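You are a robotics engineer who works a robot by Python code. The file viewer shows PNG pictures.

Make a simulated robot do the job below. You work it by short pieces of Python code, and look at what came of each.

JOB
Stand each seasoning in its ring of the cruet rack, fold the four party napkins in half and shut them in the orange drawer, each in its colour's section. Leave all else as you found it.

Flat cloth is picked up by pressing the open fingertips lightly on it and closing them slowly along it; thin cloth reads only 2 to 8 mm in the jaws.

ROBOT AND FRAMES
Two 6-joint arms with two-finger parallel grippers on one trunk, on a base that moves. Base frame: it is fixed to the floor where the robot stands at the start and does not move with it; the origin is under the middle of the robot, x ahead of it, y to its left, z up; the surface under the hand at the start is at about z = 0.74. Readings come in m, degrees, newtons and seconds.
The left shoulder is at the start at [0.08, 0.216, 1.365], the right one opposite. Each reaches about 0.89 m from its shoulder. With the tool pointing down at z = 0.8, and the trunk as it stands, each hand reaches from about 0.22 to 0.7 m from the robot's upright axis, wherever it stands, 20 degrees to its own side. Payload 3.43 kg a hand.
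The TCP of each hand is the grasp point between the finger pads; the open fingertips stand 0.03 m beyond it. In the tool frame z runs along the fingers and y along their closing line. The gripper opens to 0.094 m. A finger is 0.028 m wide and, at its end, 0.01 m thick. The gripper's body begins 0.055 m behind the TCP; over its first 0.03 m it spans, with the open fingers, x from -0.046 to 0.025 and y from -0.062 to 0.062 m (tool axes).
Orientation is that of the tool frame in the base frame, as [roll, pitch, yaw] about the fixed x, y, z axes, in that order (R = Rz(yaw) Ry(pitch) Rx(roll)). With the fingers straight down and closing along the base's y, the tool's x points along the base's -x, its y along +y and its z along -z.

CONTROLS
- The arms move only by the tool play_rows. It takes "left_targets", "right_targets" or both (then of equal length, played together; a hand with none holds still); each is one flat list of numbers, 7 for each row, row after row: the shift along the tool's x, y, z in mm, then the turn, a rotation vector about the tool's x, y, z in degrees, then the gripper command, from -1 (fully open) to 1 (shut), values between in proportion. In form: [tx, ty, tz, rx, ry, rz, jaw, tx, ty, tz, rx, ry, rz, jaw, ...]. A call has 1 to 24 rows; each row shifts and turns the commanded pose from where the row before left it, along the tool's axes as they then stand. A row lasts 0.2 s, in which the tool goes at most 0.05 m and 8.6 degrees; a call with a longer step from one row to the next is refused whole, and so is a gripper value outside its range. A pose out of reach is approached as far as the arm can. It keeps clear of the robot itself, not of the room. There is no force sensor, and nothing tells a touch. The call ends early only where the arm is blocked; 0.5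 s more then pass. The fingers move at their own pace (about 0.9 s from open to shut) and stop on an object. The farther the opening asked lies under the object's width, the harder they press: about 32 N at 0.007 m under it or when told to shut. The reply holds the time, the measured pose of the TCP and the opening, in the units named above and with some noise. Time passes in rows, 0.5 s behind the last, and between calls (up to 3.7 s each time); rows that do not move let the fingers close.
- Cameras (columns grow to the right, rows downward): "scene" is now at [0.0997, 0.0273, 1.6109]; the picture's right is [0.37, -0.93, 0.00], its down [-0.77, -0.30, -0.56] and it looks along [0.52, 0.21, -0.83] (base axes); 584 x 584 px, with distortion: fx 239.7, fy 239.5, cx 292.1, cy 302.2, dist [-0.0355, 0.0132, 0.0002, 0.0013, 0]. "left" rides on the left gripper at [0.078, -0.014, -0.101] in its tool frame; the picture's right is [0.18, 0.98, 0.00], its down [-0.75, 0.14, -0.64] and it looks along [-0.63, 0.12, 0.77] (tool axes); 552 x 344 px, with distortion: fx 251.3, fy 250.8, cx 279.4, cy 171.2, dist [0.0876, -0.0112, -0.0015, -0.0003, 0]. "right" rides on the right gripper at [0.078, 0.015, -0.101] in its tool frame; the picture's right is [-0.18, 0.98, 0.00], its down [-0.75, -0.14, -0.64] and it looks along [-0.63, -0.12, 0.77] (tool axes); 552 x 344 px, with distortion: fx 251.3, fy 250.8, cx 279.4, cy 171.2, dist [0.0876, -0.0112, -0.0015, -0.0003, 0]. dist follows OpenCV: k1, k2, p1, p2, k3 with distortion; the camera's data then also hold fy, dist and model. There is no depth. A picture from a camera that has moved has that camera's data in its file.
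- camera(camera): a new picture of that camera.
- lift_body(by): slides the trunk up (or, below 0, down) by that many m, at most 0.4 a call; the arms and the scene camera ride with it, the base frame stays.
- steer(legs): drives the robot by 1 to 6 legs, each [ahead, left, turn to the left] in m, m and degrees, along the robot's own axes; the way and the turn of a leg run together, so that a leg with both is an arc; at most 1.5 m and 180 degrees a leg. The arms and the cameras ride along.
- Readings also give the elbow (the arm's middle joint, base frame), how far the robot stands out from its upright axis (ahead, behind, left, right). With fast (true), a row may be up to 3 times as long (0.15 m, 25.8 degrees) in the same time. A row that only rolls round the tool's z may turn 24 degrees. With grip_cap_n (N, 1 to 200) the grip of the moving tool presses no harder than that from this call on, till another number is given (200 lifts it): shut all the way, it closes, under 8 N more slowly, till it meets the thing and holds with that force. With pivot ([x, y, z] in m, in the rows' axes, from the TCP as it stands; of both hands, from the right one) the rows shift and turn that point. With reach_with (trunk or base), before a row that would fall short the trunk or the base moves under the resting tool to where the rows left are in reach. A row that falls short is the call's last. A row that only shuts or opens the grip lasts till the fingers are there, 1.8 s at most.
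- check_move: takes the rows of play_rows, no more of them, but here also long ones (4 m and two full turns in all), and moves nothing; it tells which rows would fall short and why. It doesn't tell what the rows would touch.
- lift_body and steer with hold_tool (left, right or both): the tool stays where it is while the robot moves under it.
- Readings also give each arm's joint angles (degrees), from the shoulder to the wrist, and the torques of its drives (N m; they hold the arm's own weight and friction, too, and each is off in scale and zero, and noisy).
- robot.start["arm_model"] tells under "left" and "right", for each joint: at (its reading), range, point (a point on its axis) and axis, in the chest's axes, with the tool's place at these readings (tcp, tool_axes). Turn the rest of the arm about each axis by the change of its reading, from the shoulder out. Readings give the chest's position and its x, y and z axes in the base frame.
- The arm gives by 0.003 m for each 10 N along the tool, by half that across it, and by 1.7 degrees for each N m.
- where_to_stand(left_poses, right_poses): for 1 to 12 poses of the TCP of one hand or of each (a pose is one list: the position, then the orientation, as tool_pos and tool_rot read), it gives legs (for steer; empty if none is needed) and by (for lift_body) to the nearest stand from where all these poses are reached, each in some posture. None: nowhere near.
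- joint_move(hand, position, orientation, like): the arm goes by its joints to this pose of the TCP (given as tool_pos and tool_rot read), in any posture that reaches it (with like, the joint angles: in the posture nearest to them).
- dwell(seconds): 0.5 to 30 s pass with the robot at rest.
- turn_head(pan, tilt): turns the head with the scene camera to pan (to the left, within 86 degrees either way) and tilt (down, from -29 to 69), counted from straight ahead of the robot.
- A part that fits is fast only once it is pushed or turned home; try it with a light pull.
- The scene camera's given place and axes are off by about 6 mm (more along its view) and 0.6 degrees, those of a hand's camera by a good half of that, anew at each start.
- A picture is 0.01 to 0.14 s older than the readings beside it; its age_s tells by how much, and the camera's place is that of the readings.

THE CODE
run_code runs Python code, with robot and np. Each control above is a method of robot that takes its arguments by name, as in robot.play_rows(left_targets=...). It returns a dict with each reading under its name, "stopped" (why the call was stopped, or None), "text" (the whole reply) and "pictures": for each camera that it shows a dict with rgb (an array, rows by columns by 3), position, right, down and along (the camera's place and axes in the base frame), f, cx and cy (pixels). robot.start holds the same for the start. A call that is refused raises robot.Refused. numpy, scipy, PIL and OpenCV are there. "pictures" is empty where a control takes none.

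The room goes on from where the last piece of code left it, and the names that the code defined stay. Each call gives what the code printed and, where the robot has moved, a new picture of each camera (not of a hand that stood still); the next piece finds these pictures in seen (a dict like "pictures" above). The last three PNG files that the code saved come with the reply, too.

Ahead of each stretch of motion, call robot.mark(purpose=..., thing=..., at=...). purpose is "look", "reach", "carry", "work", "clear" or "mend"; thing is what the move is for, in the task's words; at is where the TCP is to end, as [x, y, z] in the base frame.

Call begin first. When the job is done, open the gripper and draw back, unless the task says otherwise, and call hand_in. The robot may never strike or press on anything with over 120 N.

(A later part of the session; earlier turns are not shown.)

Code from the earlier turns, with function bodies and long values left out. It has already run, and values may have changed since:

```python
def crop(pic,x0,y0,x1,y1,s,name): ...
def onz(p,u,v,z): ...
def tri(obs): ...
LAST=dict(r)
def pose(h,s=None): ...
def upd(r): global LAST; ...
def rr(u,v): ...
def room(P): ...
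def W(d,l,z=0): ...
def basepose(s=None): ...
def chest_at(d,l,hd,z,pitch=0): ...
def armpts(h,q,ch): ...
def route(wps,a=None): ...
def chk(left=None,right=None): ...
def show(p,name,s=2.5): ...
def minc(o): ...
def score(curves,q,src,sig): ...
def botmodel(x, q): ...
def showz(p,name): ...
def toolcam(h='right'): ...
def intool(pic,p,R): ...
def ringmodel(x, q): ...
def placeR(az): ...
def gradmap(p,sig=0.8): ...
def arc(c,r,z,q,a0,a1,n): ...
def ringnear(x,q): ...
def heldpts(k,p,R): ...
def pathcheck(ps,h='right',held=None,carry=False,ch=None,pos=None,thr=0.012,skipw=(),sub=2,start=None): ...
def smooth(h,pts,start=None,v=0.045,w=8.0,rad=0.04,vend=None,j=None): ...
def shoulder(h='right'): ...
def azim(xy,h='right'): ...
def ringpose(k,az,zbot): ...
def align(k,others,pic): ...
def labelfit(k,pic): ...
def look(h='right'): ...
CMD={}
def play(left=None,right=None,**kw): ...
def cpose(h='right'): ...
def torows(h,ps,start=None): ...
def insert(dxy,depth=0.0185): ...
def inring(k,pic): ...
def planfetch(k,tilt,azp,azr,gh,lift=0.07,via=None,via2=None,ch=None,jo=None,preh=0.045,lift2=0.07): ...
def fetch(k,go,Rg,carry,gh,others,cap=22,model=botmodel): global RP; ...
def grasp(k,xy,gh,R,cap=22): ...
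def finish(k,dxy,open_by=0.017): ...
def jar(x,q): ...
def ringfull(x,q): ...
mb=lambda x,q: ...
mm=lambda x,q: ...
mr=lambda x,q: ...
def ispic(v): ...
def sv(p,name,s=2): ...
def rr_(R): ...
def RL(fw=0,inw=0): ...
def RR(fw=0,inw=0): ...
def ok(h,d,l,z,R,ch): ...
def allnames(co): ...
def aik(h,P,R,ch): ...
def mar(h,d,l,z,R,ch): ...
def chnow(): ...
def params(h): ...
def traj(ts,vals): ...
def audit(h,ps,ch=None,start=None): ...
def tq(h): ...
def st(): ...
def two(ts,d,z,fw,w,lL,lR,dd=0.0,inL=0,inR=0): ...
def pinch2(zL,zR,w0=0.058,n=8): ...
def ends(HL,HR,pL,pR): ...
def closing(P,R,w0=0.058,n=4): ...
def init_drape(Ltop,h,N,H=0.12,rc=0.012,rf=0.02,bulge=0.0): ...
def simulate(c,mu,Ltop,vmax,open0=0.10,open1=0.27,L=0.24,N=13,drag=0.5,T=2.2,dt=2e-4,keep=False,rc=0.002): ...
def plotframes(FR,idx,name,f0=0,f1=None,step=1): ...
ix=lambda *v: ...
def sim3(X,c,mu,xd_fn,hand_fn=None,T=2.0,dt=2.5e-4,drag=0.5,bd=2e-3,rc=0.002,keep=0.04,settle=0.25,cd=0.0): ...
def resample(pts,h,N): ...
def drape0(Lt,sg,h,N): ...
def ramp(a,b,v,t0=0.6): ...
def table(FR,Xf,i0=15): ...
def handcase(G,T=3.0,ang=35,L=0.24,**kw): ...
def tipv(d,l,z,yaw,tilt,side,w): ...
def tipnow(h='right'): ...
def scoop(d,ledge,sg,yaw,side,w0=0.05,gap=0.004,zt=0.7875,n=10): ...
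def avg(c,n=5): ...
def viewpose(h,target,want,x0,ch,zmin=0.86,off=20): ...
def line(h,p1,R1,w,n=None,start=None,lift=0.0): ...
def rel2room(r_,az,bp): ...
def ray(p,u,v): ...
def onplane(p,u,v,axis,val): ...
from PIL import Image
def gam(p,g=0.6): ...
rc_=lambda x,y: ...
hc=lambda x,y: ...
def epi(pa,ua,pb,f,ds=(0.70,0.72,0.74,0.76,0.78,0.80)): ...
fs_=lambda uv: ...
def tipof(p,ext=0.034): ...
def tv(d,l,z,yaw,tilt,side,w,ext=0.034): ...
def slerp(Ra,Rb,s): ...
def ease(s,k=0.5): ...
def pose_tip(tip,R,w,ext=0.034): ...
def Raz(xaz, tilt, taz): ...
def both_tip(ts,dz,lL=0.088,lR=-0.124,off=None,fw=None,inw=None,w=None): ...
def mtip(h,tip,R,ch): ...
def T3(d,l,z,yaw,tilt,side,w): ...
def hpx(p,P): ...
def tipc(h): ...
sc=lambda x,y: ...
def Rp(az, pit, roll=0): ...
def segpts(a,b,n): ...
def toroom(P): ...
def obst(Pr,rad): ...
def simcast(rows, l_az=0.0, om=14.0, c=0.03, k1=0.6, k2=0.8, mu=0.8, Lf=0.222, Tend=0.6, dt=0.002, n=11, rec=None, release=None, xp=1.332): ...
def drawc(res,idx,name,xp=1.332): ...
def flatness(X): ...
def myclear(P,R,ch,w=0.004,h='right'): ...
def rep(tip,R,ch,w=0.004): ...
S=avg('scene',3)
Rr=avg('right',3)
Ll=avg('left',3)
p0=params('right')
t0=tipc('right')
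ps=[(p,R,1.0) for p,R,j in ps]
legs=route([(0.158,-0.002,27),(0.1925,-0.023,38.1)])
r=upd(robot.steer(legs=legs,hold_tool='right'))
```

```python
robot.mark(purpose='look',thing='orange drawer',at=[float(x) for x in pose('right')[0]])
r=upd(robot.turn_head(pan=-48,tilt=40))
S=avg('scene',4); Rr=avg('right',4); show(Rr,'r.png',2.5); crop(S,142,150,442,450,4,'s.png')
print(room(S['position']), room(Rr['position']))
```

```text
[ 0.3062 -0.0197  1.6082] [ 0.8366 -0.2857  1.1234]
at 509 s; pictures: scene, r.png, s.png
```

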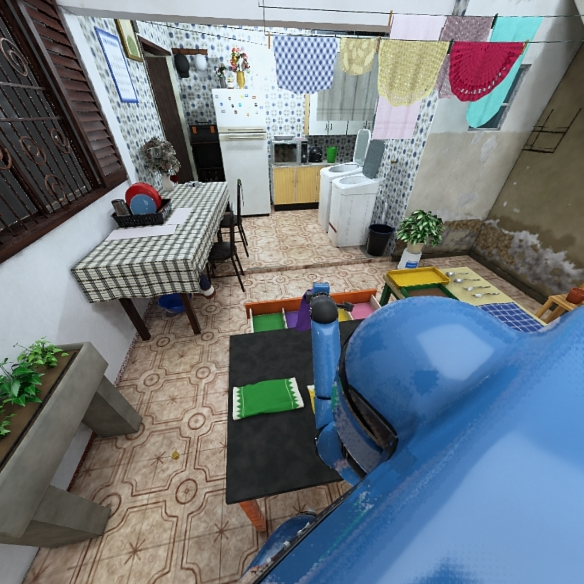

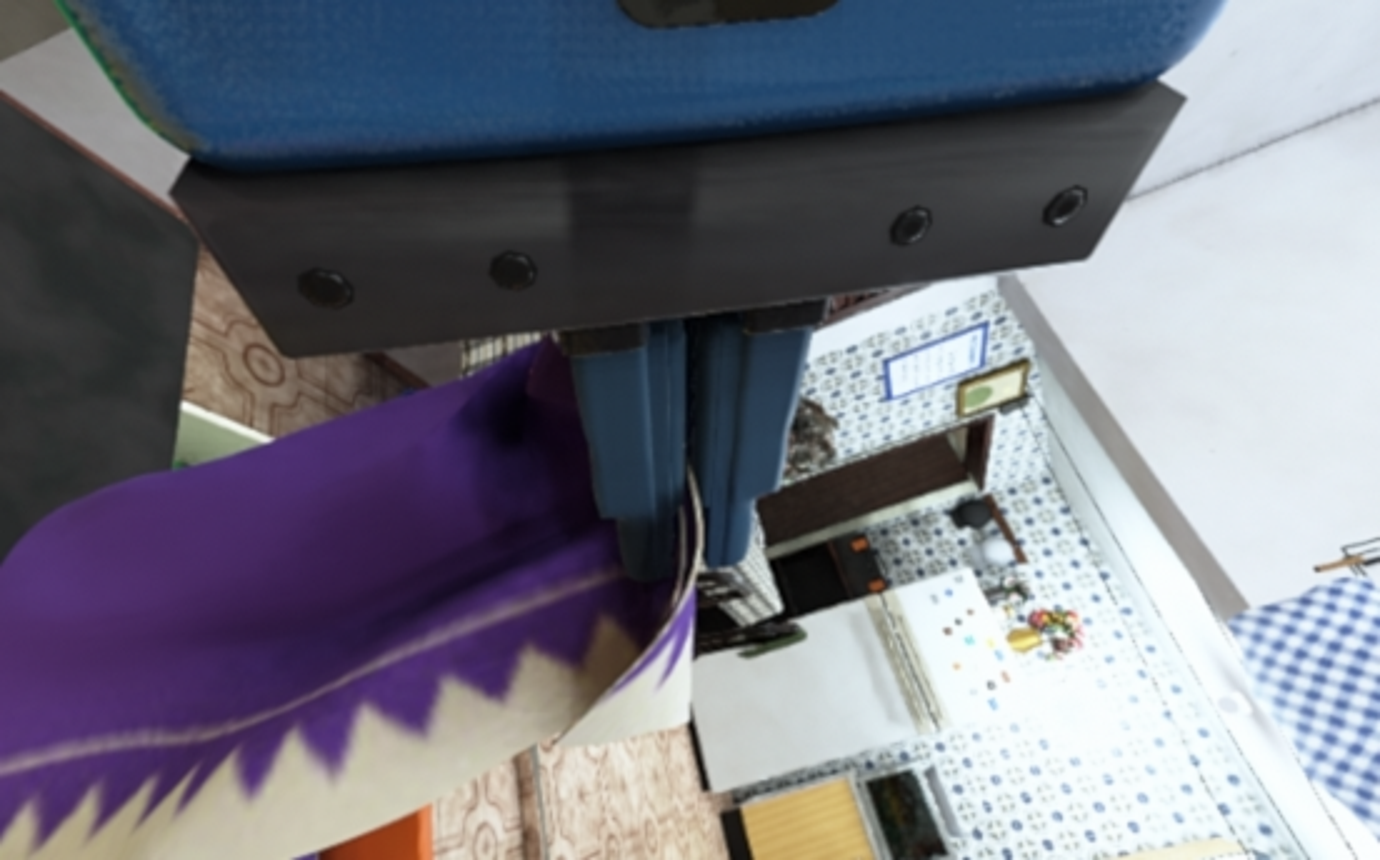

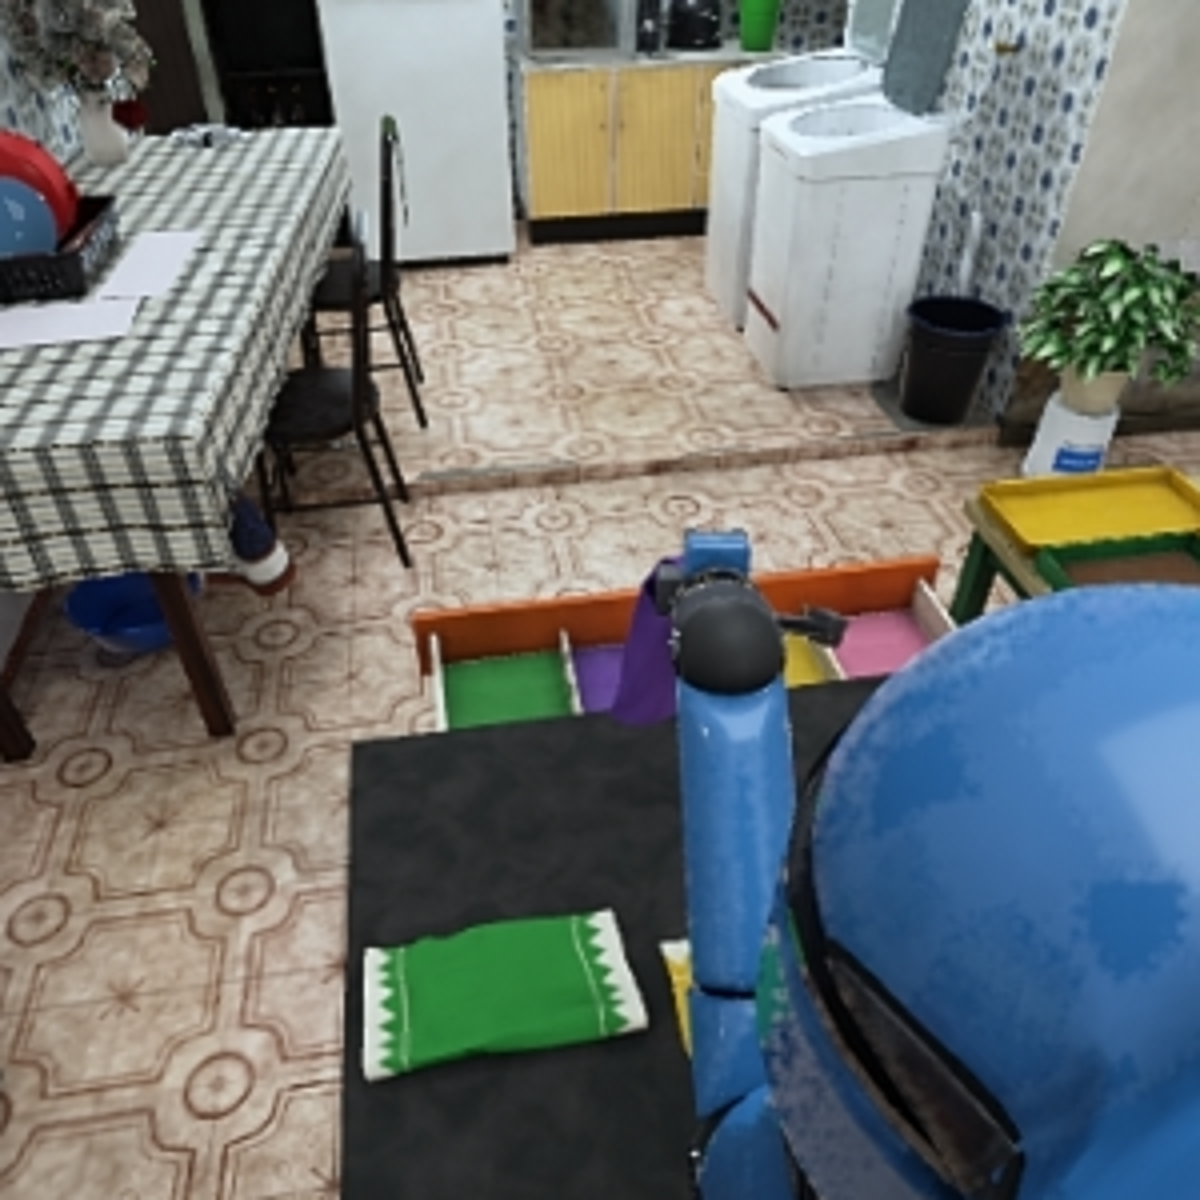

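```python
for z in (0.85,0.865,0.88):
    print(z,[np.round(room(onz(S,142+u/4,150+v/4,z)),3) for u,v in [(612,715),(640,726),(676,718)]])
print([np.round(room(onz(S,142+u/4,150+v/4,1.07)),3) for u,v in [(660,560),(645,590)]])
X,e=tri([(S,142+612/4,150+715/4),(Rr,*rr(30,530))]); print(room(X),e)
# white edge of the strip seen from the hand camera
for u,v in [(550,745),(690,720),(430,803),(300,858),(0,770),(230,725)]:
    print((u,v),[np.round(room(onz(Rr,*rr(u,v),z)),3) for z in (1.08,1.06,1.04,1.0,0.95,0.9)])
```

```text
0.85 [array([ 1.019, -0.16 ,  0.85 ]), array([ 0.997, -0.187,  0.85 ]), array([ 1.002, -0.228,  0.85 ])]
0.865 [array([ 1.004, -0.157,  0.865]), array([ 0.984, -0.184,  0.865]), array([ 0.988, -0.224,  0.865])]
0.88 [array([ 0.99 , -0.155,  0.88 ]), array([ 0.97, -0.18,  0.88]), array([ 0.974, -0.22 ,  0.88 ])]
[array([ 1.  , -0.2 ,  1.07]), array([ 0.958, -0.177,  1.07 ])]
[ 0.9866 -0.1557  0.879 ] [array([0.4, 0.8]), array([-6.6,  1.6])]
(550, 745) [array([ 0.922, -0.278,  1.08 ]), array([ 0.962, -0.275,  1.06 ]), array([ 1.001, -0.271,  1.04 ]), array([ 1.08 , -0.264,  1.   ]), array([ 1.179, -0.256,  0.95 ]), array([ 1.278, -0.247,  0.9  ])]
(690, 720) [array([ 0.991, -0.276,  1.08 ]), array([ 1.063, -0.272,  1.06 ]), array([ 1.134, -0.267,  1.04 ]), array([ 1.277, -0.258,  1.   ]), array([ 1.455, -0.247,  0.95 ]), array([ 1.633, -0.236,  0.9  ])]
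(430, 803) [array([ 0.897, -0.282,  1.08 ]), array([ 0.925, -0.28 ,  1.06 ]), array([ 0.953, -0.278,  1.04 ]), array([ 1.009, -0.274,  1.   ]), array([ 1.079, -0.27 ,  0.95 ]), array([ 1.149, -0.265,  0.9  ])]
(300, 858) [array([ 0.883, -0.283,  1.08 ]), array([ 0.904, -0.282,  1.06 ]), array([ 0.925, -0.281,  1.04 ]), array([ 0.967, -0.279,  1.   ]), array([ 1.02 , -0.276,  0.95 ]), array([ 1.073, -0.273,  0.9  ])]
(0, 770) [array([ 0.864, -0.276,  1.08 ]), array([ 0.876, -0.271,  1.06 ]), array([ 0.889, -0.267,  1.04 ]), array([ 0.914, -0.258,  1.   ]), array([ 0.945, -0.246,  0.95 ]), array([ 0.977, -0.235,  0.9  ])]
(230, 725) [array([ 0.876, -0.274,  1.08 ]), array([ 0.894, -0.269,  1.06 ]), array([ 0.912, -0.264,  1.04 ]), array([ 0.949, -0.253,  1.   ]), array([ 0.994, -0.24 ,  0.95 ]), array([ 1.04 , -0.227,  0.9  ])]
at 509 s; pictures: none, as the robot has not moved
```

```python
import time
bp=basepose()
for zs in (1.12,):
    ch=chest_at(*bp,zs)
    for t in [(0.96,1.07,25),(1.0,1.06,20),(1.245,0.93,12),(1.22,0.84,25),(1.20,0.82,30),(1.18,0.80,38),(1.165,0.785,45),(1.15,0.77,50),(1.14,0.76,55),(1.13,0.75,60),(1.125,0.76,58),(1.12,0.77,55),(1.12,0.78,50)]:
        print('   ',t,rep((t[0],-0.26,t[1]),Rp(-12,t[2]),ch,0.004),'|',rep((t[0],-0.26,t[1]),Rp(-12,t[2]),ch,0.02)[24:48])
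```

```text
    (0.96, 1.07, 25) m 13.4 arm 0.024 table hand 0.219 purple q [  50.   41.    0.  126.   -0. -102.  -90.] | and 0.219 purple q [  50
    (1.0, 1.06, 20) m 26.6 arm 0.014 table hand 0.210 purple q [ 49.  38.   0. 120.  -1. -88. -89.] | and 0.210 purple q [ 49.
    (1.245, 0.93, 12) m -1.5 arm 0.101 table hand 0.108 table q [ 45.  56.   0.  47. -13. -25. -77.] | and 0.108 table q [ 45. 
    (1.22, 0.84, 25) m -2.6 arm 0.080 table hand 0.037 table q [ 45.  53.   0.  46.  -8. -34. -81.] | and 0.037 table q [ 45. 
    (1.2, 0.82, 30) m  2.6 arm 0.070 table hand 0.020 table q [ 46.  50.   0.  51.  -6. -41. -83.] | and 0.020 table q [ 46. 
    (1.18, 0.8, 38) m  4.3 arm 0.068 table hand 0.013 table q [ 46.  50.   0.  53.  -5. -50. -84.] | and 0.013 table q [ 46. 
    (1.165, 0.785, 45) m  3.2 arm 0.072 table hand 0.011 table q [ 46.  51.   0.  52.  -3. -57. -85.] | and 0.011 table q [ 46. 
    (1.15, 0.77, 50) m  3.0 arm 0.066 table hand 0.005 table q [ 47.  51.   0.  51.  -3. -62. -86.] | and 0.003 table q [ 47. 
    (1.14, 0.76, 55) m  0.1 arm 0.065 table hand 0.002 table q [ 47.  52.   0.  48.  -2. -66. -86.] | and 0.000 table q [ 47. 
    (1.13, 0.75, 60) m -3.9 arm 0.063 table hand 0.000 table q [ 47.  55.   0.  44.  -2. -69. -86.] | and 0.000 table q [ 47. 
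    (1.125, 0.76, 58) m  3.3 arm 0.070 table hand 0.000 table q [ 47.  51.   0.  52.  -2. -71. -87.] | and 0.000 table q [ 47. 
    (1.12, 0.77, 55) m 10.5 arm 0.061 table hand 0.000 table q [ 47.  48.   0.  59.  -2. -72. -87.] | and 0.000 table q [ 47. 
    (1.12, 0.78, 50) m 16.6 arm 0.043 table hand 0.000 table q [ 47.  45.   0.  65.  -2. -70. -87.] | and 0.000 table q [ 47.
at 509 s; pictures: none, as the robot has not moved
```

```python
from scipy.interpolate import RegularGridInterpolator as RGI
def feas_table(l,az,zs,bp):
    ch=chest_at(*bp,zs); ds=np.arange(0.88,1.30,0.02); zz=np.arange(0.74,1.20,0.02); pp=np.arange(-10,71,10.)
    M=np.zeros((len(ds),len(zz),len(pp),3))
    for k,pt in enumerate(pp):
        R=Rp(az,pt)
        for i,d in enumerate(ds):
            for j,z in enumerate(zz):
                P=W(d,l,z)-0.03*R[:,2]; q,m=aik('right',P,R,ch); ap=armpts('right',q,ch)
                M[i,j,k]=(np.delete(m,2).min(),ap[1][2]-0.79-0.055,q[3])
    return RGI((ds,zz,pp),M,bounds_error=False,fill_value=-50)
t_=time.time(); FT=feas_table(-0.26,-12,1.12,bp); print(time.time()-t_)
for t in [(0.98,1.09,20),(1.0,1.10,25),(1.0,1.12,30),(1.05,1.08,25),(1.23,0.93,12),(1.21,0.84,25)]: print(t,FT(t))
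rng=np.random.default_rng(0)
def params_s(n):
    return dict(om=rng.uniform(10,18,n),c=rng.uniform(0.02,0.055,n),k1=rng.uniform(0.3,1.5,n),k2=rng.uniform(0.3,2.5,n),mu=rng.uniform(0.25,0.7,n))
base=np.array([[1.0,1.09,25],[1.13,1.05,20],[1.235,0.95,14],[1.21,0.84,25],[1.21,0.84,25]])
pr=params_s(12); t_=time.time(); res=simcast(np.tile(base,(12,1,1)),rec=0.05,**pr); print(time.time()-t_)
print(np.round(res['land'],3),np.round(res['X'][:,-1],3).T,res['hit']); drawc(res,range(6),'c.png')
```

```text
7.2902936935424805
(0.98, 1.09, 20) [1.99400515e+01 2.81000000e-02 1.23605591e+02]
(1.0, 1.1, 25) [1.56985997e+01 5.82500000e-02 1.16747875e+02]
(1.0, 1.12, 30) [8.01124050e+00 9.14000000e-02 1.13113625e+02]
(1.05, 1.08, 25) [2.50482901e+01 6.20250000e-02 1.06636200e+02]
(1.23, 0.93, 12) [ 5.33508974  0.082595   53.63508974]
(1.21, 0.84, 25) [ 1.61363269  0.07325    49.91363269]
1.5183806419372559
[1.328 1.312 1.307 1.31  1.33  1.33  1.329 1.33  1.329 1.265 1.33  1.316] [[1.323 1.281 1.314 1.273 1.317 1.288 1.278 1.261 1.238 1.257 1.285 1.296]
 [0.673 0.673 0.673 0.673 0.673 0.673 0.673 0.673 0.673 0.673 0.673 0.673]] [0. 0. 0. 0. 0. 0. 0. 0. 0. 0. 0. 0.]
at 509 s; pictures: c.png
```

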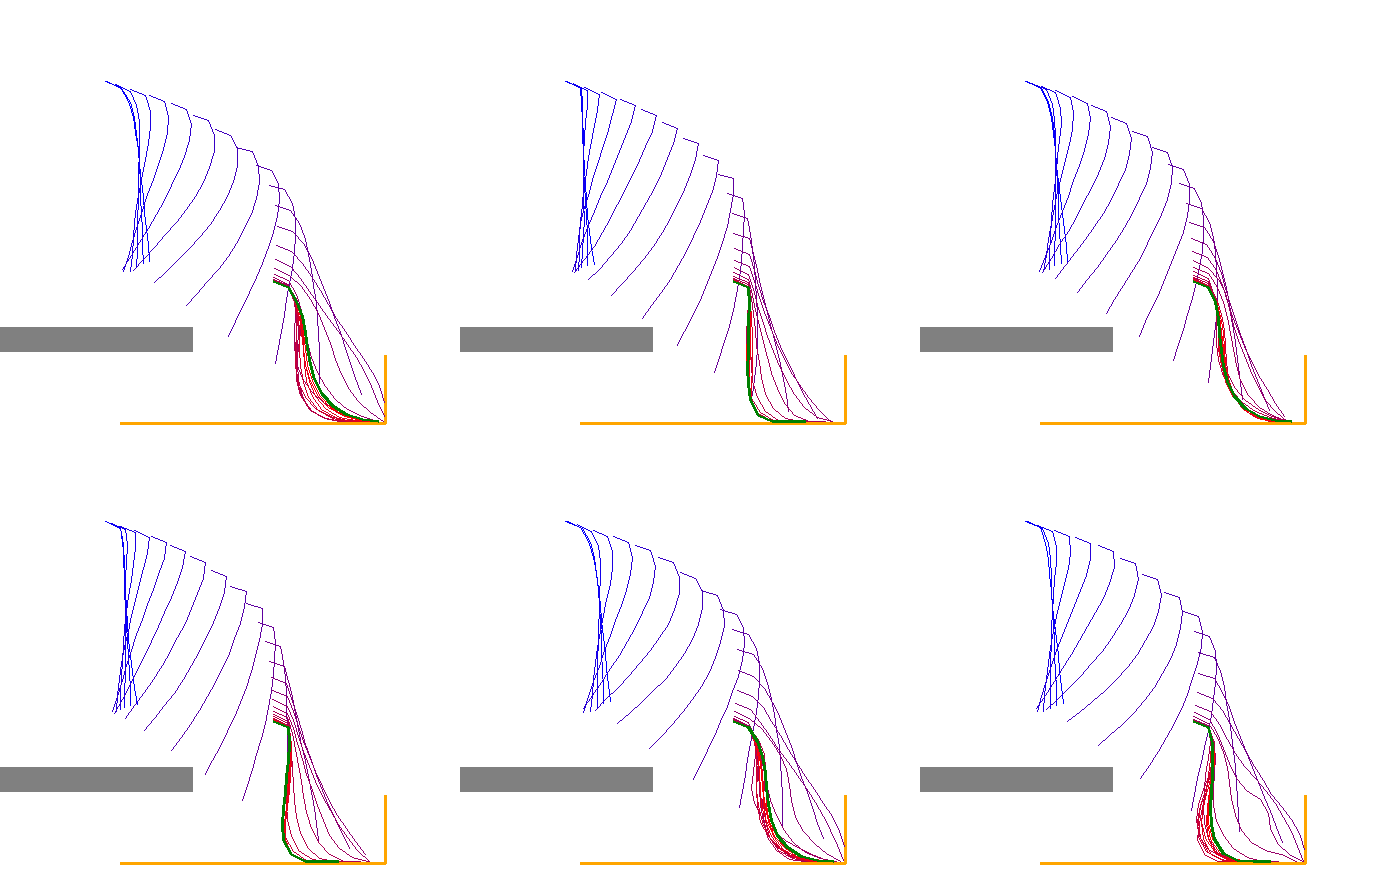

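```python
def build(x,start,fin):
    rows=np.vstack([start,x.reshape(-1,3),fin]); return rows
def tcp2(rows):
    th=np.radians(rows[...,2]); return np.stack([rows[...,0]-0.03*np.cos(th),rows[...,1]+0.03*np.sin(th)],-1)
def handclr(rows):
    # planar: lower body corner and lower finger face against the table's far edge
    th=np.radians(rows[...,2]); zt=np.stack([np.cos(th),-np.sin(th)],-1); yn=np.stack([-np.sin(th),-np.cos(th)],-1); tip=rows[...,:2]
    c=9
    for a,b in [(0,0.012),(0.02,0.014),(0.035,0.02),(0.06,0.024),(0.085,0.03),(0.085,0.062),(0.115,0.062)]:
        p=tip-a*zt+b*yn; e=np.stack([np.maximum(p[...,0]-1.09,0),np.maximum(p[...,1]-0.79,0)],-1); dd=np.linalg.norm(e,axis=-1)+np.minimum(np.maximum(p[...,0]-1.09,p[...,1]-0.79),0); c=np.minimum(c,dd)
    return c
def cem(FT,x0,sig,start,fin,pr,iters=10,pop=50,elite=8,relrow=None,verbose=True,xp=1.332,Lf=0.222,stepmax=0.14,clrfast=0.025):
    m=x0.ravel().copy(); s=np.tile(sig,len(x0)).astype(float); n=len(pr['om']); best=(-9,None)
    for it in range(iters):
        Xs=m+s*rng.standard_normal((pop,len(m))); Xs[0]=m
        if best[1] is not None: Xs[1]=best[1]
        R_=np.array([build(x,start,fin) for x in Xs]); K=R_.shape[1]
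        F=FT(R_.reshape(-1,3)).reshape(pop,K,3); stp=np.linalg.norm(np.diff(tcp2(R_),axis=1),axis=2); da=np.abs(np.diff(R_[...,2],axis=1))
        pen=np.maximum(1.5-F[...,0],0).sum(1)*0.01+np.maximum(0.035-F[...,1],0).sum(1)*3+np.maximum(stp-stepmax,0).sum(1)*5+np.maximum(da-24,0).sum(1)*0.01+np.maximum(clrfast-handclr(R_[:,:1+len(x0)]),0).sum(1)*5
        res=simcast(np.repeat(R_,n,0),**{k:np.tile(v,pop) for k,v in pr.items()},Tend=0.9,release=(K-1)*0.2+0.3,xp=xp,Lf=Lf,dt=0.0025)
        ext,mn,mx,hh=flatness(res['X']); sc=(ext-res['hit']*0.1-np.maximum(hh-0.02,0)).reshape(pop,n)
        sc=np.nan_to_num(sc,nan=0); score=sc.mean(1)*0.7+sc.min(1)*0.3-pen
        o=np.argsort(-score)[:elite]
        if score[o[0]]>best[0]: best=(score[o[0]],Xs[o[0]].copy(),sc[o[0]])
        m=Xs[o].mean(0); s=0.6*Xs[o].std(0)+0.4*s*0.8
        if verbose: print(it,round(best[0],3),np.round(best[2],3))
    return best
pr=dict(om=np.array([10,14,18,12,16,14.]),c=np.array([0.03,0.025,0.04,0.05,0.035,0.03]),k1=np.array([0.6,0.4,1.2,0.6,0.3,1.0]),k2=np.array([0.8,0.5,2.0,1.0,0.4,2.5]),mu=np.array([0.3,0.5,0.25,0.3,0.4,0.3]))
start=np.array([[1.0,1.10,25]]); fin=np.array([[1.18,0.80,38],[1.16,0.78,46]])
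x0=np.array([[1.13,1.06,20],[1.23,0.96,14],[1.21,0.84,25]])
t_=time.time(); best=cem(FT,x0,[0.02,0.02,7],start,fin,pr,iters=8); print(time.time()-t_, np.round(best[1].reshape(-1,3),3))
```

```text
0 0.176 [0.161 0.141 0.242 0.242 0.242 0.242]
1 0.197 [0.242 0.161 0.242 0.242 0.182 0.202]
2 0.201 [0.242 0.161 0.242 0.242 0.182 0.242]
3 0.201 [0.242 0.161 0.242 0.242 0.182 0.242]
4 0.201 [0.242 0.161 0.242 0.242 0.182 0.242]
5 0.201 [0.242 0.161 0.242 0.242 0.182 0.242]
6 0.201 [0.242 0.161 0.242 0.242 0.182 0.242]
7 0.201 [0.242 0.161 0.242 0.242 0.182 0.242]
37.986082792282104 [[ 1.114  1.059 15.271]
 [ 1.205  0.966 13.935]
 [ 1.208  0.852 18.806]]
at 509 s; pictures: none, as the robot has not moved
```

```python
rows=build(best[1],start,fin); K=len(rows)
res=simcast(np.tile(rows,(6,1,1)),**pr,Tend=0.9,release=(K-1)*0.2+0.3,rec=0.07,dt=0.002); drawc(res,range(6),'c.png'); print(np.round(res['land'],3),np.round(flatness(res['X']),3))
print(FT(rows),handclr(rows))
pr2=params_s(40)
for name,x,f in [('best',best[1],fin),('hand',np.array([[1.125,1.06,18],[1.225,0.96,13],[1.215,0.85,21]]),fin),('hand2',np.array([[1.13,1.08,18],[1.225,0.99,12],[1.22,0.86,19]]),fin),
   ('hand3',np.array([[1.125,1.06,18],[1.225,0.96,13],[1.215,0.85,21]]),np.array([[1.18,0.80,38],[1.145,0.785,48]])),
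   ('hand4',np.array([[1.125,1.06,18],[1.225,0.96,13],[1.215,0.85,21]]),np.array([[1.18,0.80,38],[1.13,0.80,45]]))]:
    rows=build(x,start,f); K=len(rows)
    res=simcast(np.tile(rows,(40,1,1)),**pr2,Tend=0.9,release=(K-1)*0.2+0.3,dt=0.002); e=flatness(res['X'])
    print(name,'flat frac',np.mean(e[0]>0.23),'mean ext %.3f'%e[0].mean(),'land %.3f %.3f'%(np.nanmean(res['land']),np.nanmin(res['land'])),'far %.3f'%e[2].mean(),'hit %.3f'%res['hit'].mean(), 'hmax',np.round(np.sort(e[3])[-4:],3),np.round(handclr(rows)[-1],3))
```

```text
[1.304 1.325 1.299 1.319 1.328 1.271] [[0.242 0.161 0.242 0.242 0.182 0.242]
 [1.029 1.112 1.066 1.076 1.086 1.06 ]
 [1.271 1.273 1.308 1.319 1.267 1.302]
 [0.    0.    0.    0.    0.    0.   ]]
[[1.56985997e+01 5.82500000e-02 1.16747875e+02]
 [4.43815046e+01 5.00856227e-02 9.55481585e+01]
 [1.82591856e+01 6.96943133e-02 6.65591856e+01]
 [5.76283851e+00 5.66211633e-02 5.40628385e+01]
 [3.89745206e+00 6.95800000e-02 5.21974521e+01]
 [3.15577083e+00 7.37000000e-02 5.14557708e+01]] [0.28973147 0.2314348  0.13753712 0.0354862  0.01347456 0.00807506]
best flat frac 0.65 mean ext 0.219 land 1.308 1.238 far 1.299 hit 0.000 hmax [0. 0. 0. 0.] 0.008
hand flat frac 0.7 mean ext 0.219 land 1.322 1.275 far 1.296 hit 0.000 hmax [0.    0.    0.013 0.02 ] 0.008
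hand2 flat frac 0.7 mean ext 0.220 land 1.321 1.301 far 1.295 hit 0.000 hmax [0.    0.013 0.019 0.036] 0.008
hand3 flat frac 0.65 mean ext 0.220 land 1.322 1.275 far 1.293 hit 0.000 hmax [0.    0.    0.    0.018] 0.017
hand4 flat frac 0.55 mean ext 0.218 land 1.322 1.275 far 1.278 hit 0.000 hmax [0. 0. 0. 0.] 0.021
at 509 s; pictures: c.png
```

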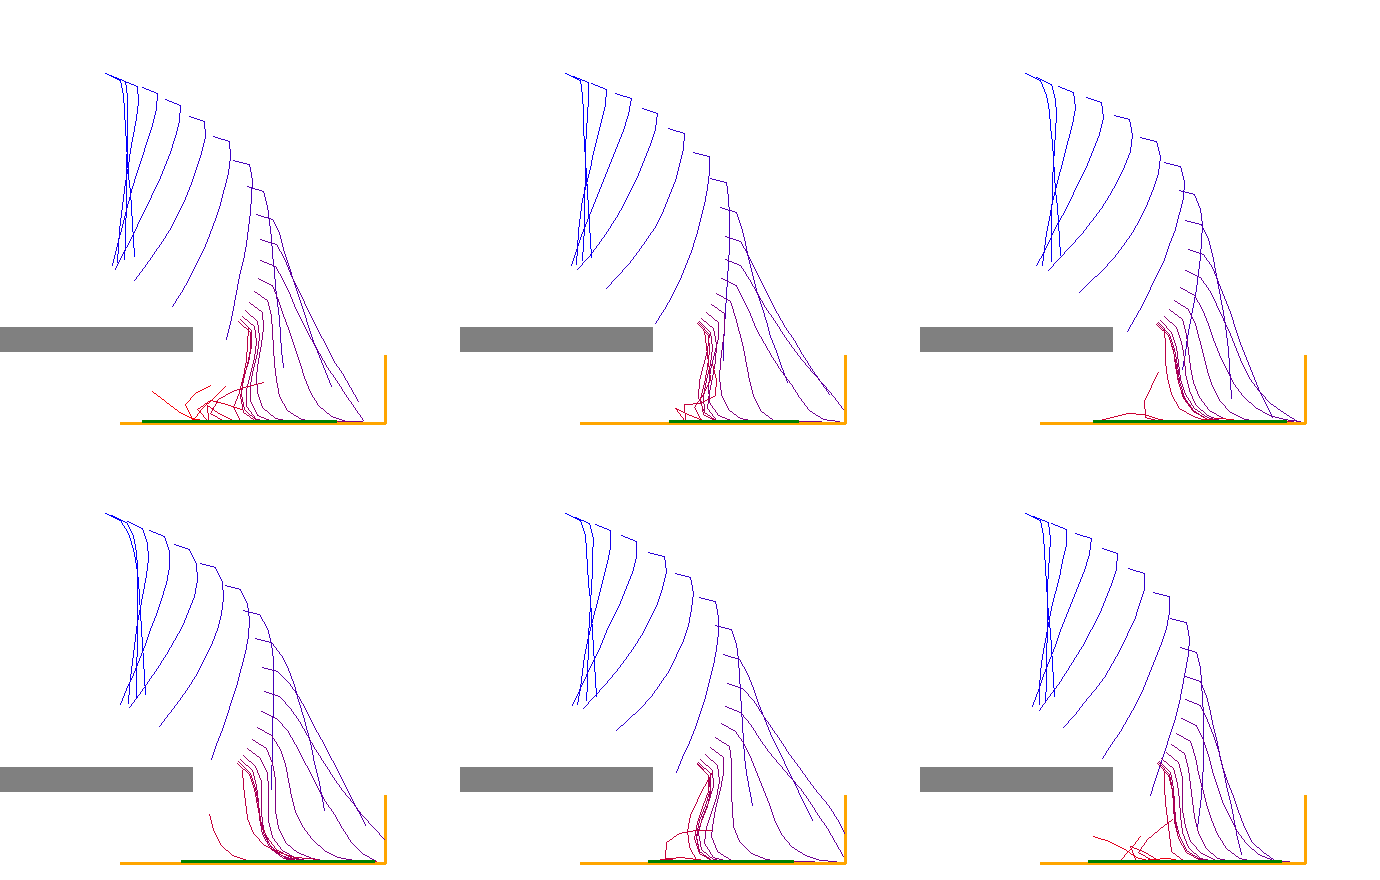

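```python
endp=pose_tip((1.21,-0.26,0.85),Rp(-12,21),0,0.03)
robot.mark(purpose='carry',thing='purple napkin',at=[float(x) for x in endp[0]])
r=upd(robot.lift_body(by=-0.222,hold_tool='right')); CMD.clear()
print(r['stopped'],LAST['chest position'],tipnow('right'),room(LAST['right_elbow']),st())
cast=[pose_tip((d,l,z),Rp(-12,pt),0,0.03) for d,l,z,pt in [(1.115,-0.25,1.07,17),(1.222,-0.26,0.985,12),(1.215,-0.26,0.86,19),(1.21,-0.26,0.85,21)]]
audit('right',cast); print(chk(right=cast))
```

```text
None [0.1768, 0.0819, 1.1243] [ 0.9805 -0.2362  1.0918] [ 0.6506 -0.1752  0.8741] l z 0.8018 w 0.0392 tq [6.45 5.86 0.87] | r z 1.1020 w 0.0066 tq [18.64  3.18  1.37]
right 4 rows; step 0.138 m 7.0 deg; margin (5.5, 'q4', 2) end q [ 45.  47.   0.  54.  -9. -33. -81.]
every row is in reach
at 512 s; pictures: scene, left
```

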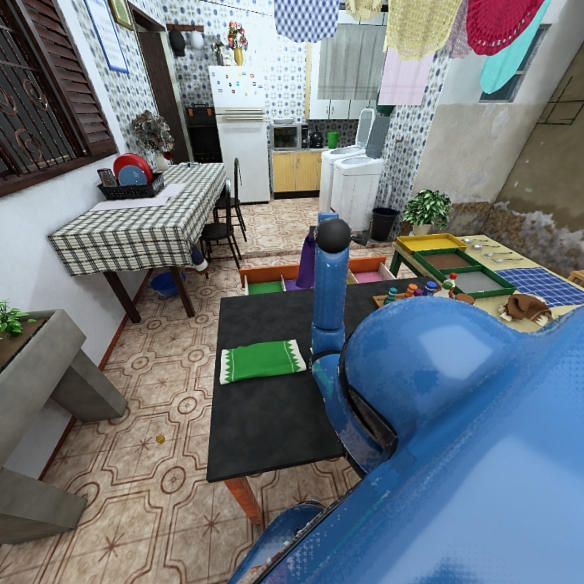

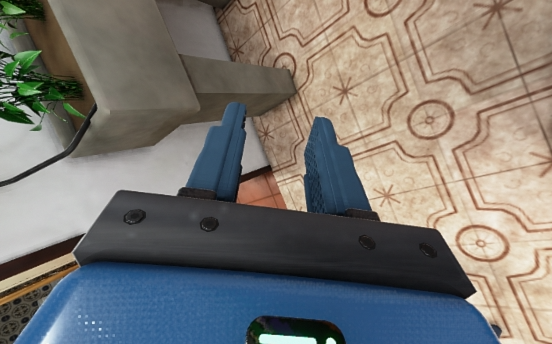

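```python
a=np.array([[0.98,1.091,20],[1.115,1.07,17],[1.222,0.985,12],[1.215,0.86,19],[1.21,0.85,21]])
for i in range(4):
    for s in (0,0.33,0.66): print(np.round(FT(a[i]+(a[i+1]-a[i])*s)[0],3),end=' ')
    print()
res=simcast(np.tile(np.vstack([a,a[-1]]),(40,1,1)),**pr2); print(np.round(np.nanmean(res['land']),3),np.round(np.nanmin(res['land']),3),np.round(res['X'][:,-1,0].mean(),3),res['hit'].max())
```

```text
[1.98100e+01 2.90000e-02 1.23579e+02] [2.70720e+01 3.50000e-02 1.14855e+02] [3.48290e+01 4.60000e-02 1.05427e+02] 
[4.2848e+01 6.2000e-02 9.4751e+01] [3.7545e+01 6.3000e-02 8.5845e+01] [2.6925e+01 7.1000e-02 7.5225e+01] 
[13.287  0.088 61.587] [11.065  0.078 59.365] [ 7.964  0.071 56.264] 
[ 3.818  0.066 52.118] [ 4.132  0.065 52.432] [ 4.316  0.064 52.616] 
1.31 1.291 1.284 0.0
at 512 s; pictures: none, as the robot has not moved
```

```python
t_=LAST['t']; r=play(right=cast,fast=True); print(r['bad'],LAST['t']-t_,tipnow('right'),st(),LAST['chest position'])
S=avg('scene',4); Rr=avg('right',4); show(Rr,'r.png',2.5); crop(S,222,200,402,320,7,'s.png')
```

```text
False 1.8000000000000682 [ 1.2102 -0.2571  0.8494] l z 0.8000 w 0.0392 tq [6.99 6.34 0.75] | r z 0.8602 w 0.0066 tq [25.3   7.07  1.2 ] [0.177, 0.0819, 1.1244]
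at 515 s; pictures: scene, right, r.png, s.png
```

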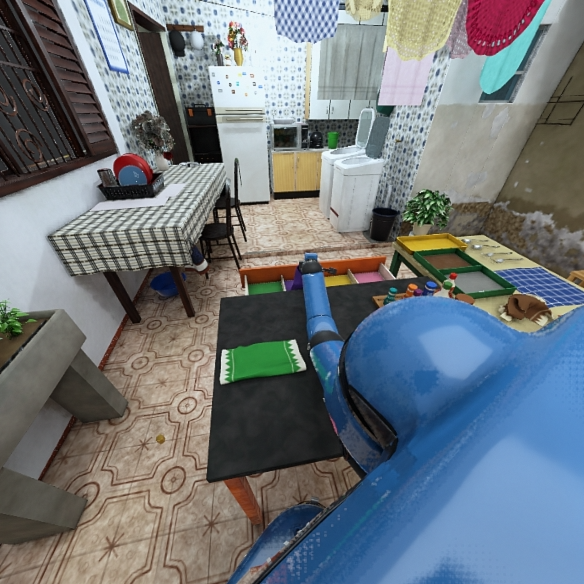

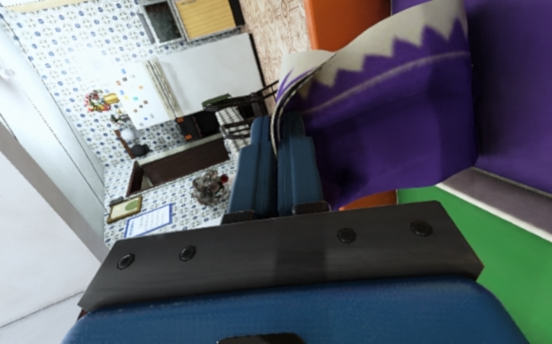

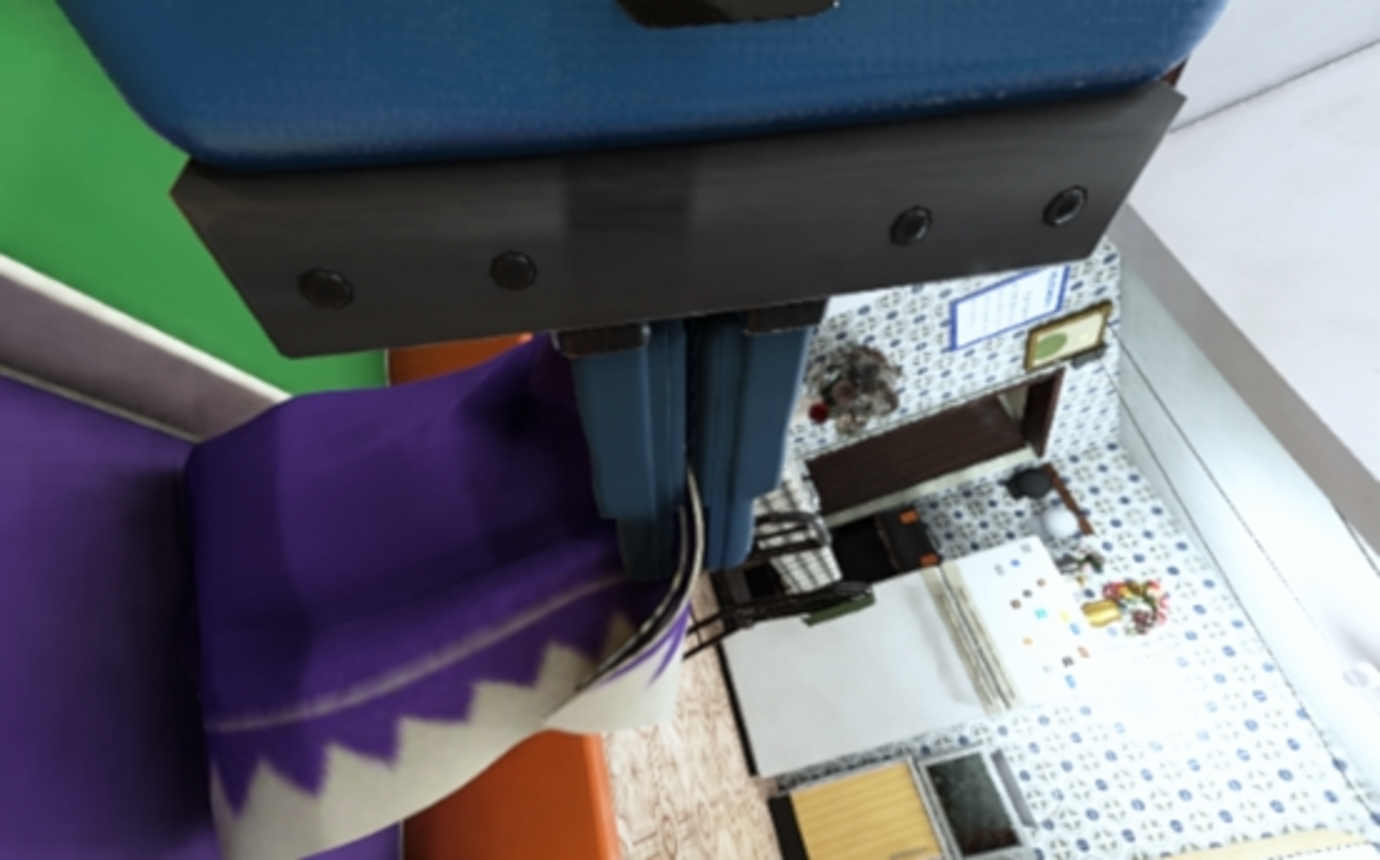

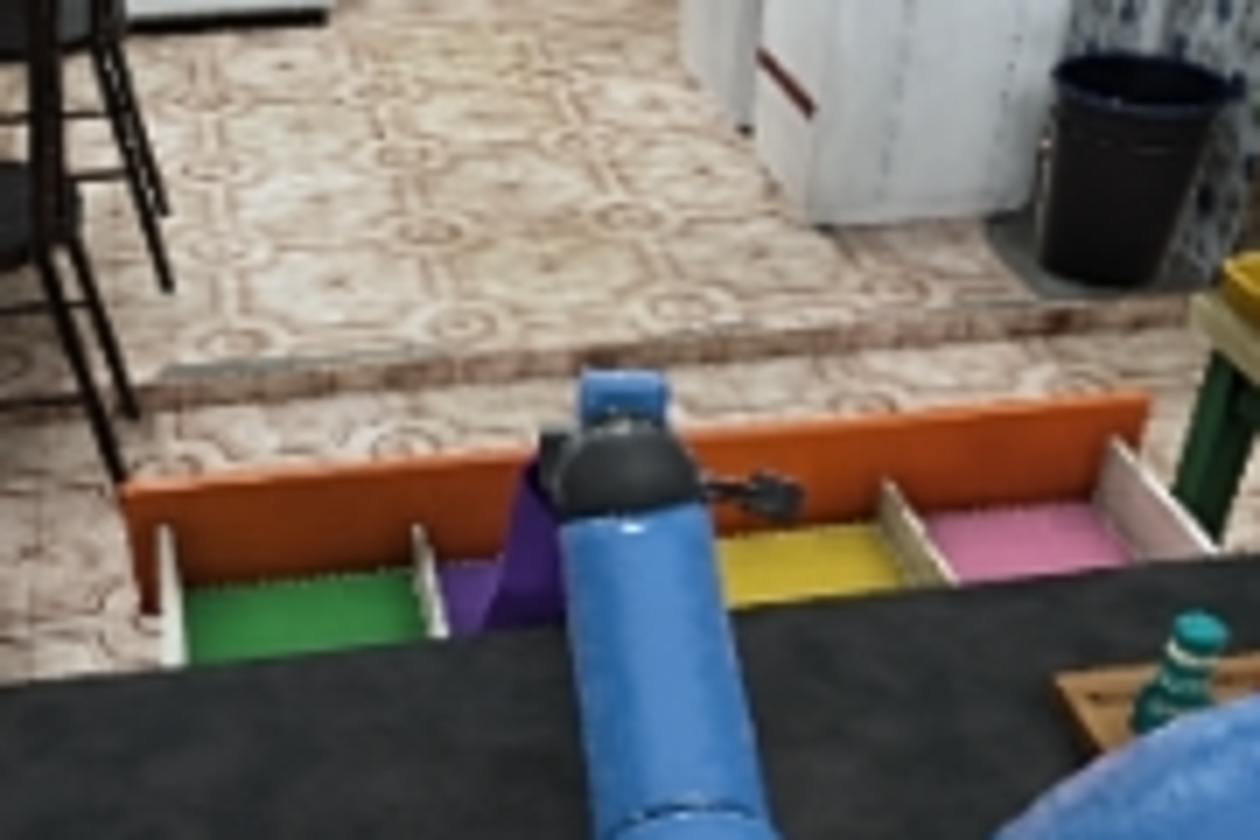

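```python
print(room(Rr['position']))
for u,v in [(187,460),(200,600),(210,790),(290,397),(280,500),(290,630),(300,858),(0,372),(190,440),(403,830),(388,370)]:
    print((u,v),[np.round(room(onz(Rr,*rr(u,v),z)),3) for z in (0.673,0.69,0.712)])
show(gam(Rr,0.6) if False else Rr,'r.png',2.5)
im=Image.fromarray((255*(Rr['rgb']/255.)**0.55).astype(np.uint8)).rotate(180).crop((0,110,300,344)).resize((1350,1053),Image.BICUBIC); im.save('r.png')
```

```text
[ 1.0645 -0.3081  0.885 ]
(187, 460) [array([ 1.224, -0.16 ,  0.673]), array([ 1.211, -0.172,  0.69 ]), array([ 1.194, -0.187,  0.712])]
(200, 600) [array([ 1.234, -0.211,  0.673]), array([ 1.22 , -0.219,  0.69 ]), array([ 1.202, -0.229,  0.712])]
(210, 790) [array([ 1.244, -0.271,  0.673]), array([ 1.23 , -0.274,  0.69 ]), array([ 1.211, -0.278,  0.712])]
(290, 397) [array([ 1.265, -0.11 ,  0.673]), array([ 1.249, -0.126,  0.69 ]), array([ 1.228, -0.147,  0.712])]
(280, 500) [array([ 1.262, -0.164,  0.673]), array([ 1.246, -0.176,  0.69 ]), array([ 1.226, -0.191,  0.712])]
(290, 630) [array([ 1.27 , -0.219,  0.673]), array([ 1.253, -0.226,  0.69 ]), array([ 1.232, -0.235,  0.712])]
(300, 858) [array([ 1.279, -0.295,  0.673]), array([ 1.262, -0.296,  0.69 ]), array([ 1.24 , -0.298,  0.712])]
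(0, 372) [array([ 1.17 , -0.15 ,  0.673]), array([ 1.161, -0.163,  0.69 ]), array([ 1.15 , -0.179,  0.712])]
(190, 440) [array([ 1.224, -0.151,  0.673]), array([ 1.211, -0.164,  0.69 ]), array([ 1.194, -0.18 ,  0.712])]
(403, 830) [array([ 1.33 , -0.295,  0.673]), array([ 1.308, -0.296,  0.69 ]), array([ 1.281, -0.298,  0.712])]
(388, 370) [array([ 1.33 , -0.057,  0.673]), array([ 1.309, -0.077,  0.69 ]), array([ 1.281, -0.103,  0.712])]
at 515 s; pictures: r.png
```

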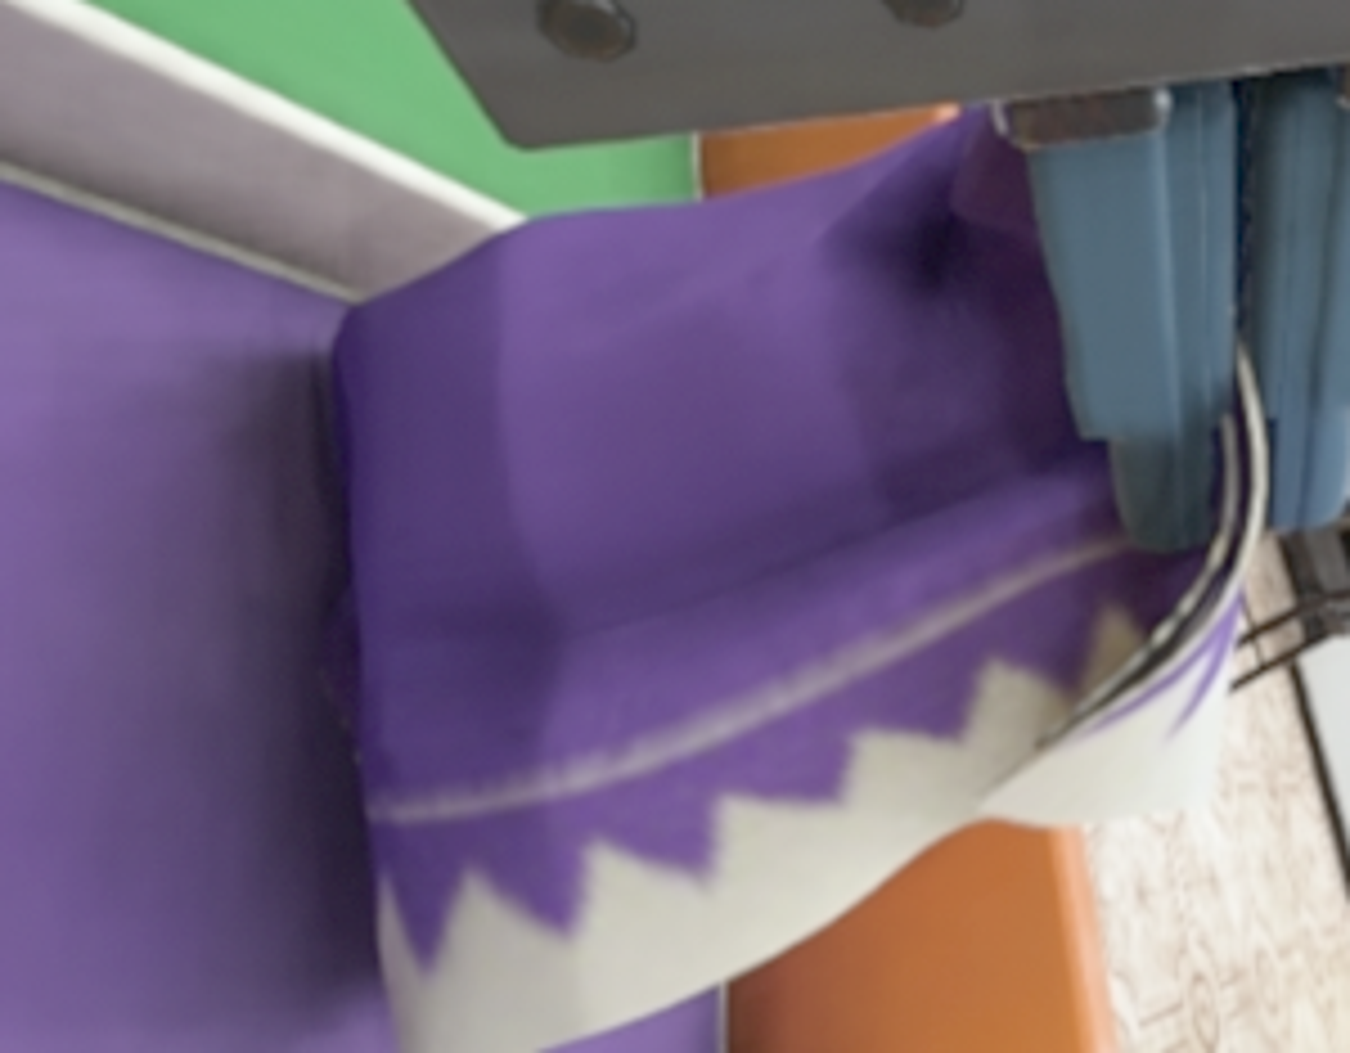

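```python
Rr=avg('right',10)
im=Image.fromarray((255*np.clip(Rr['rgb']/150.,0,1)**0.6).astype(np.uint8)).rotate(180).crop((30,160,170,344)).resize((980,1288),Image.BICUBIC); im.save('r.png')
S=avg('scene',8); im=Image.fromarray((255*np.clip(S['rgb']/200.,0,1)**0.6).astype(np.uint8)).crop((272,252,332,302)).resize((1200,1000),Image.BICUBIC); im.save('s.png')
```

```text
at 515 s; pictures: r.png, s.png
```

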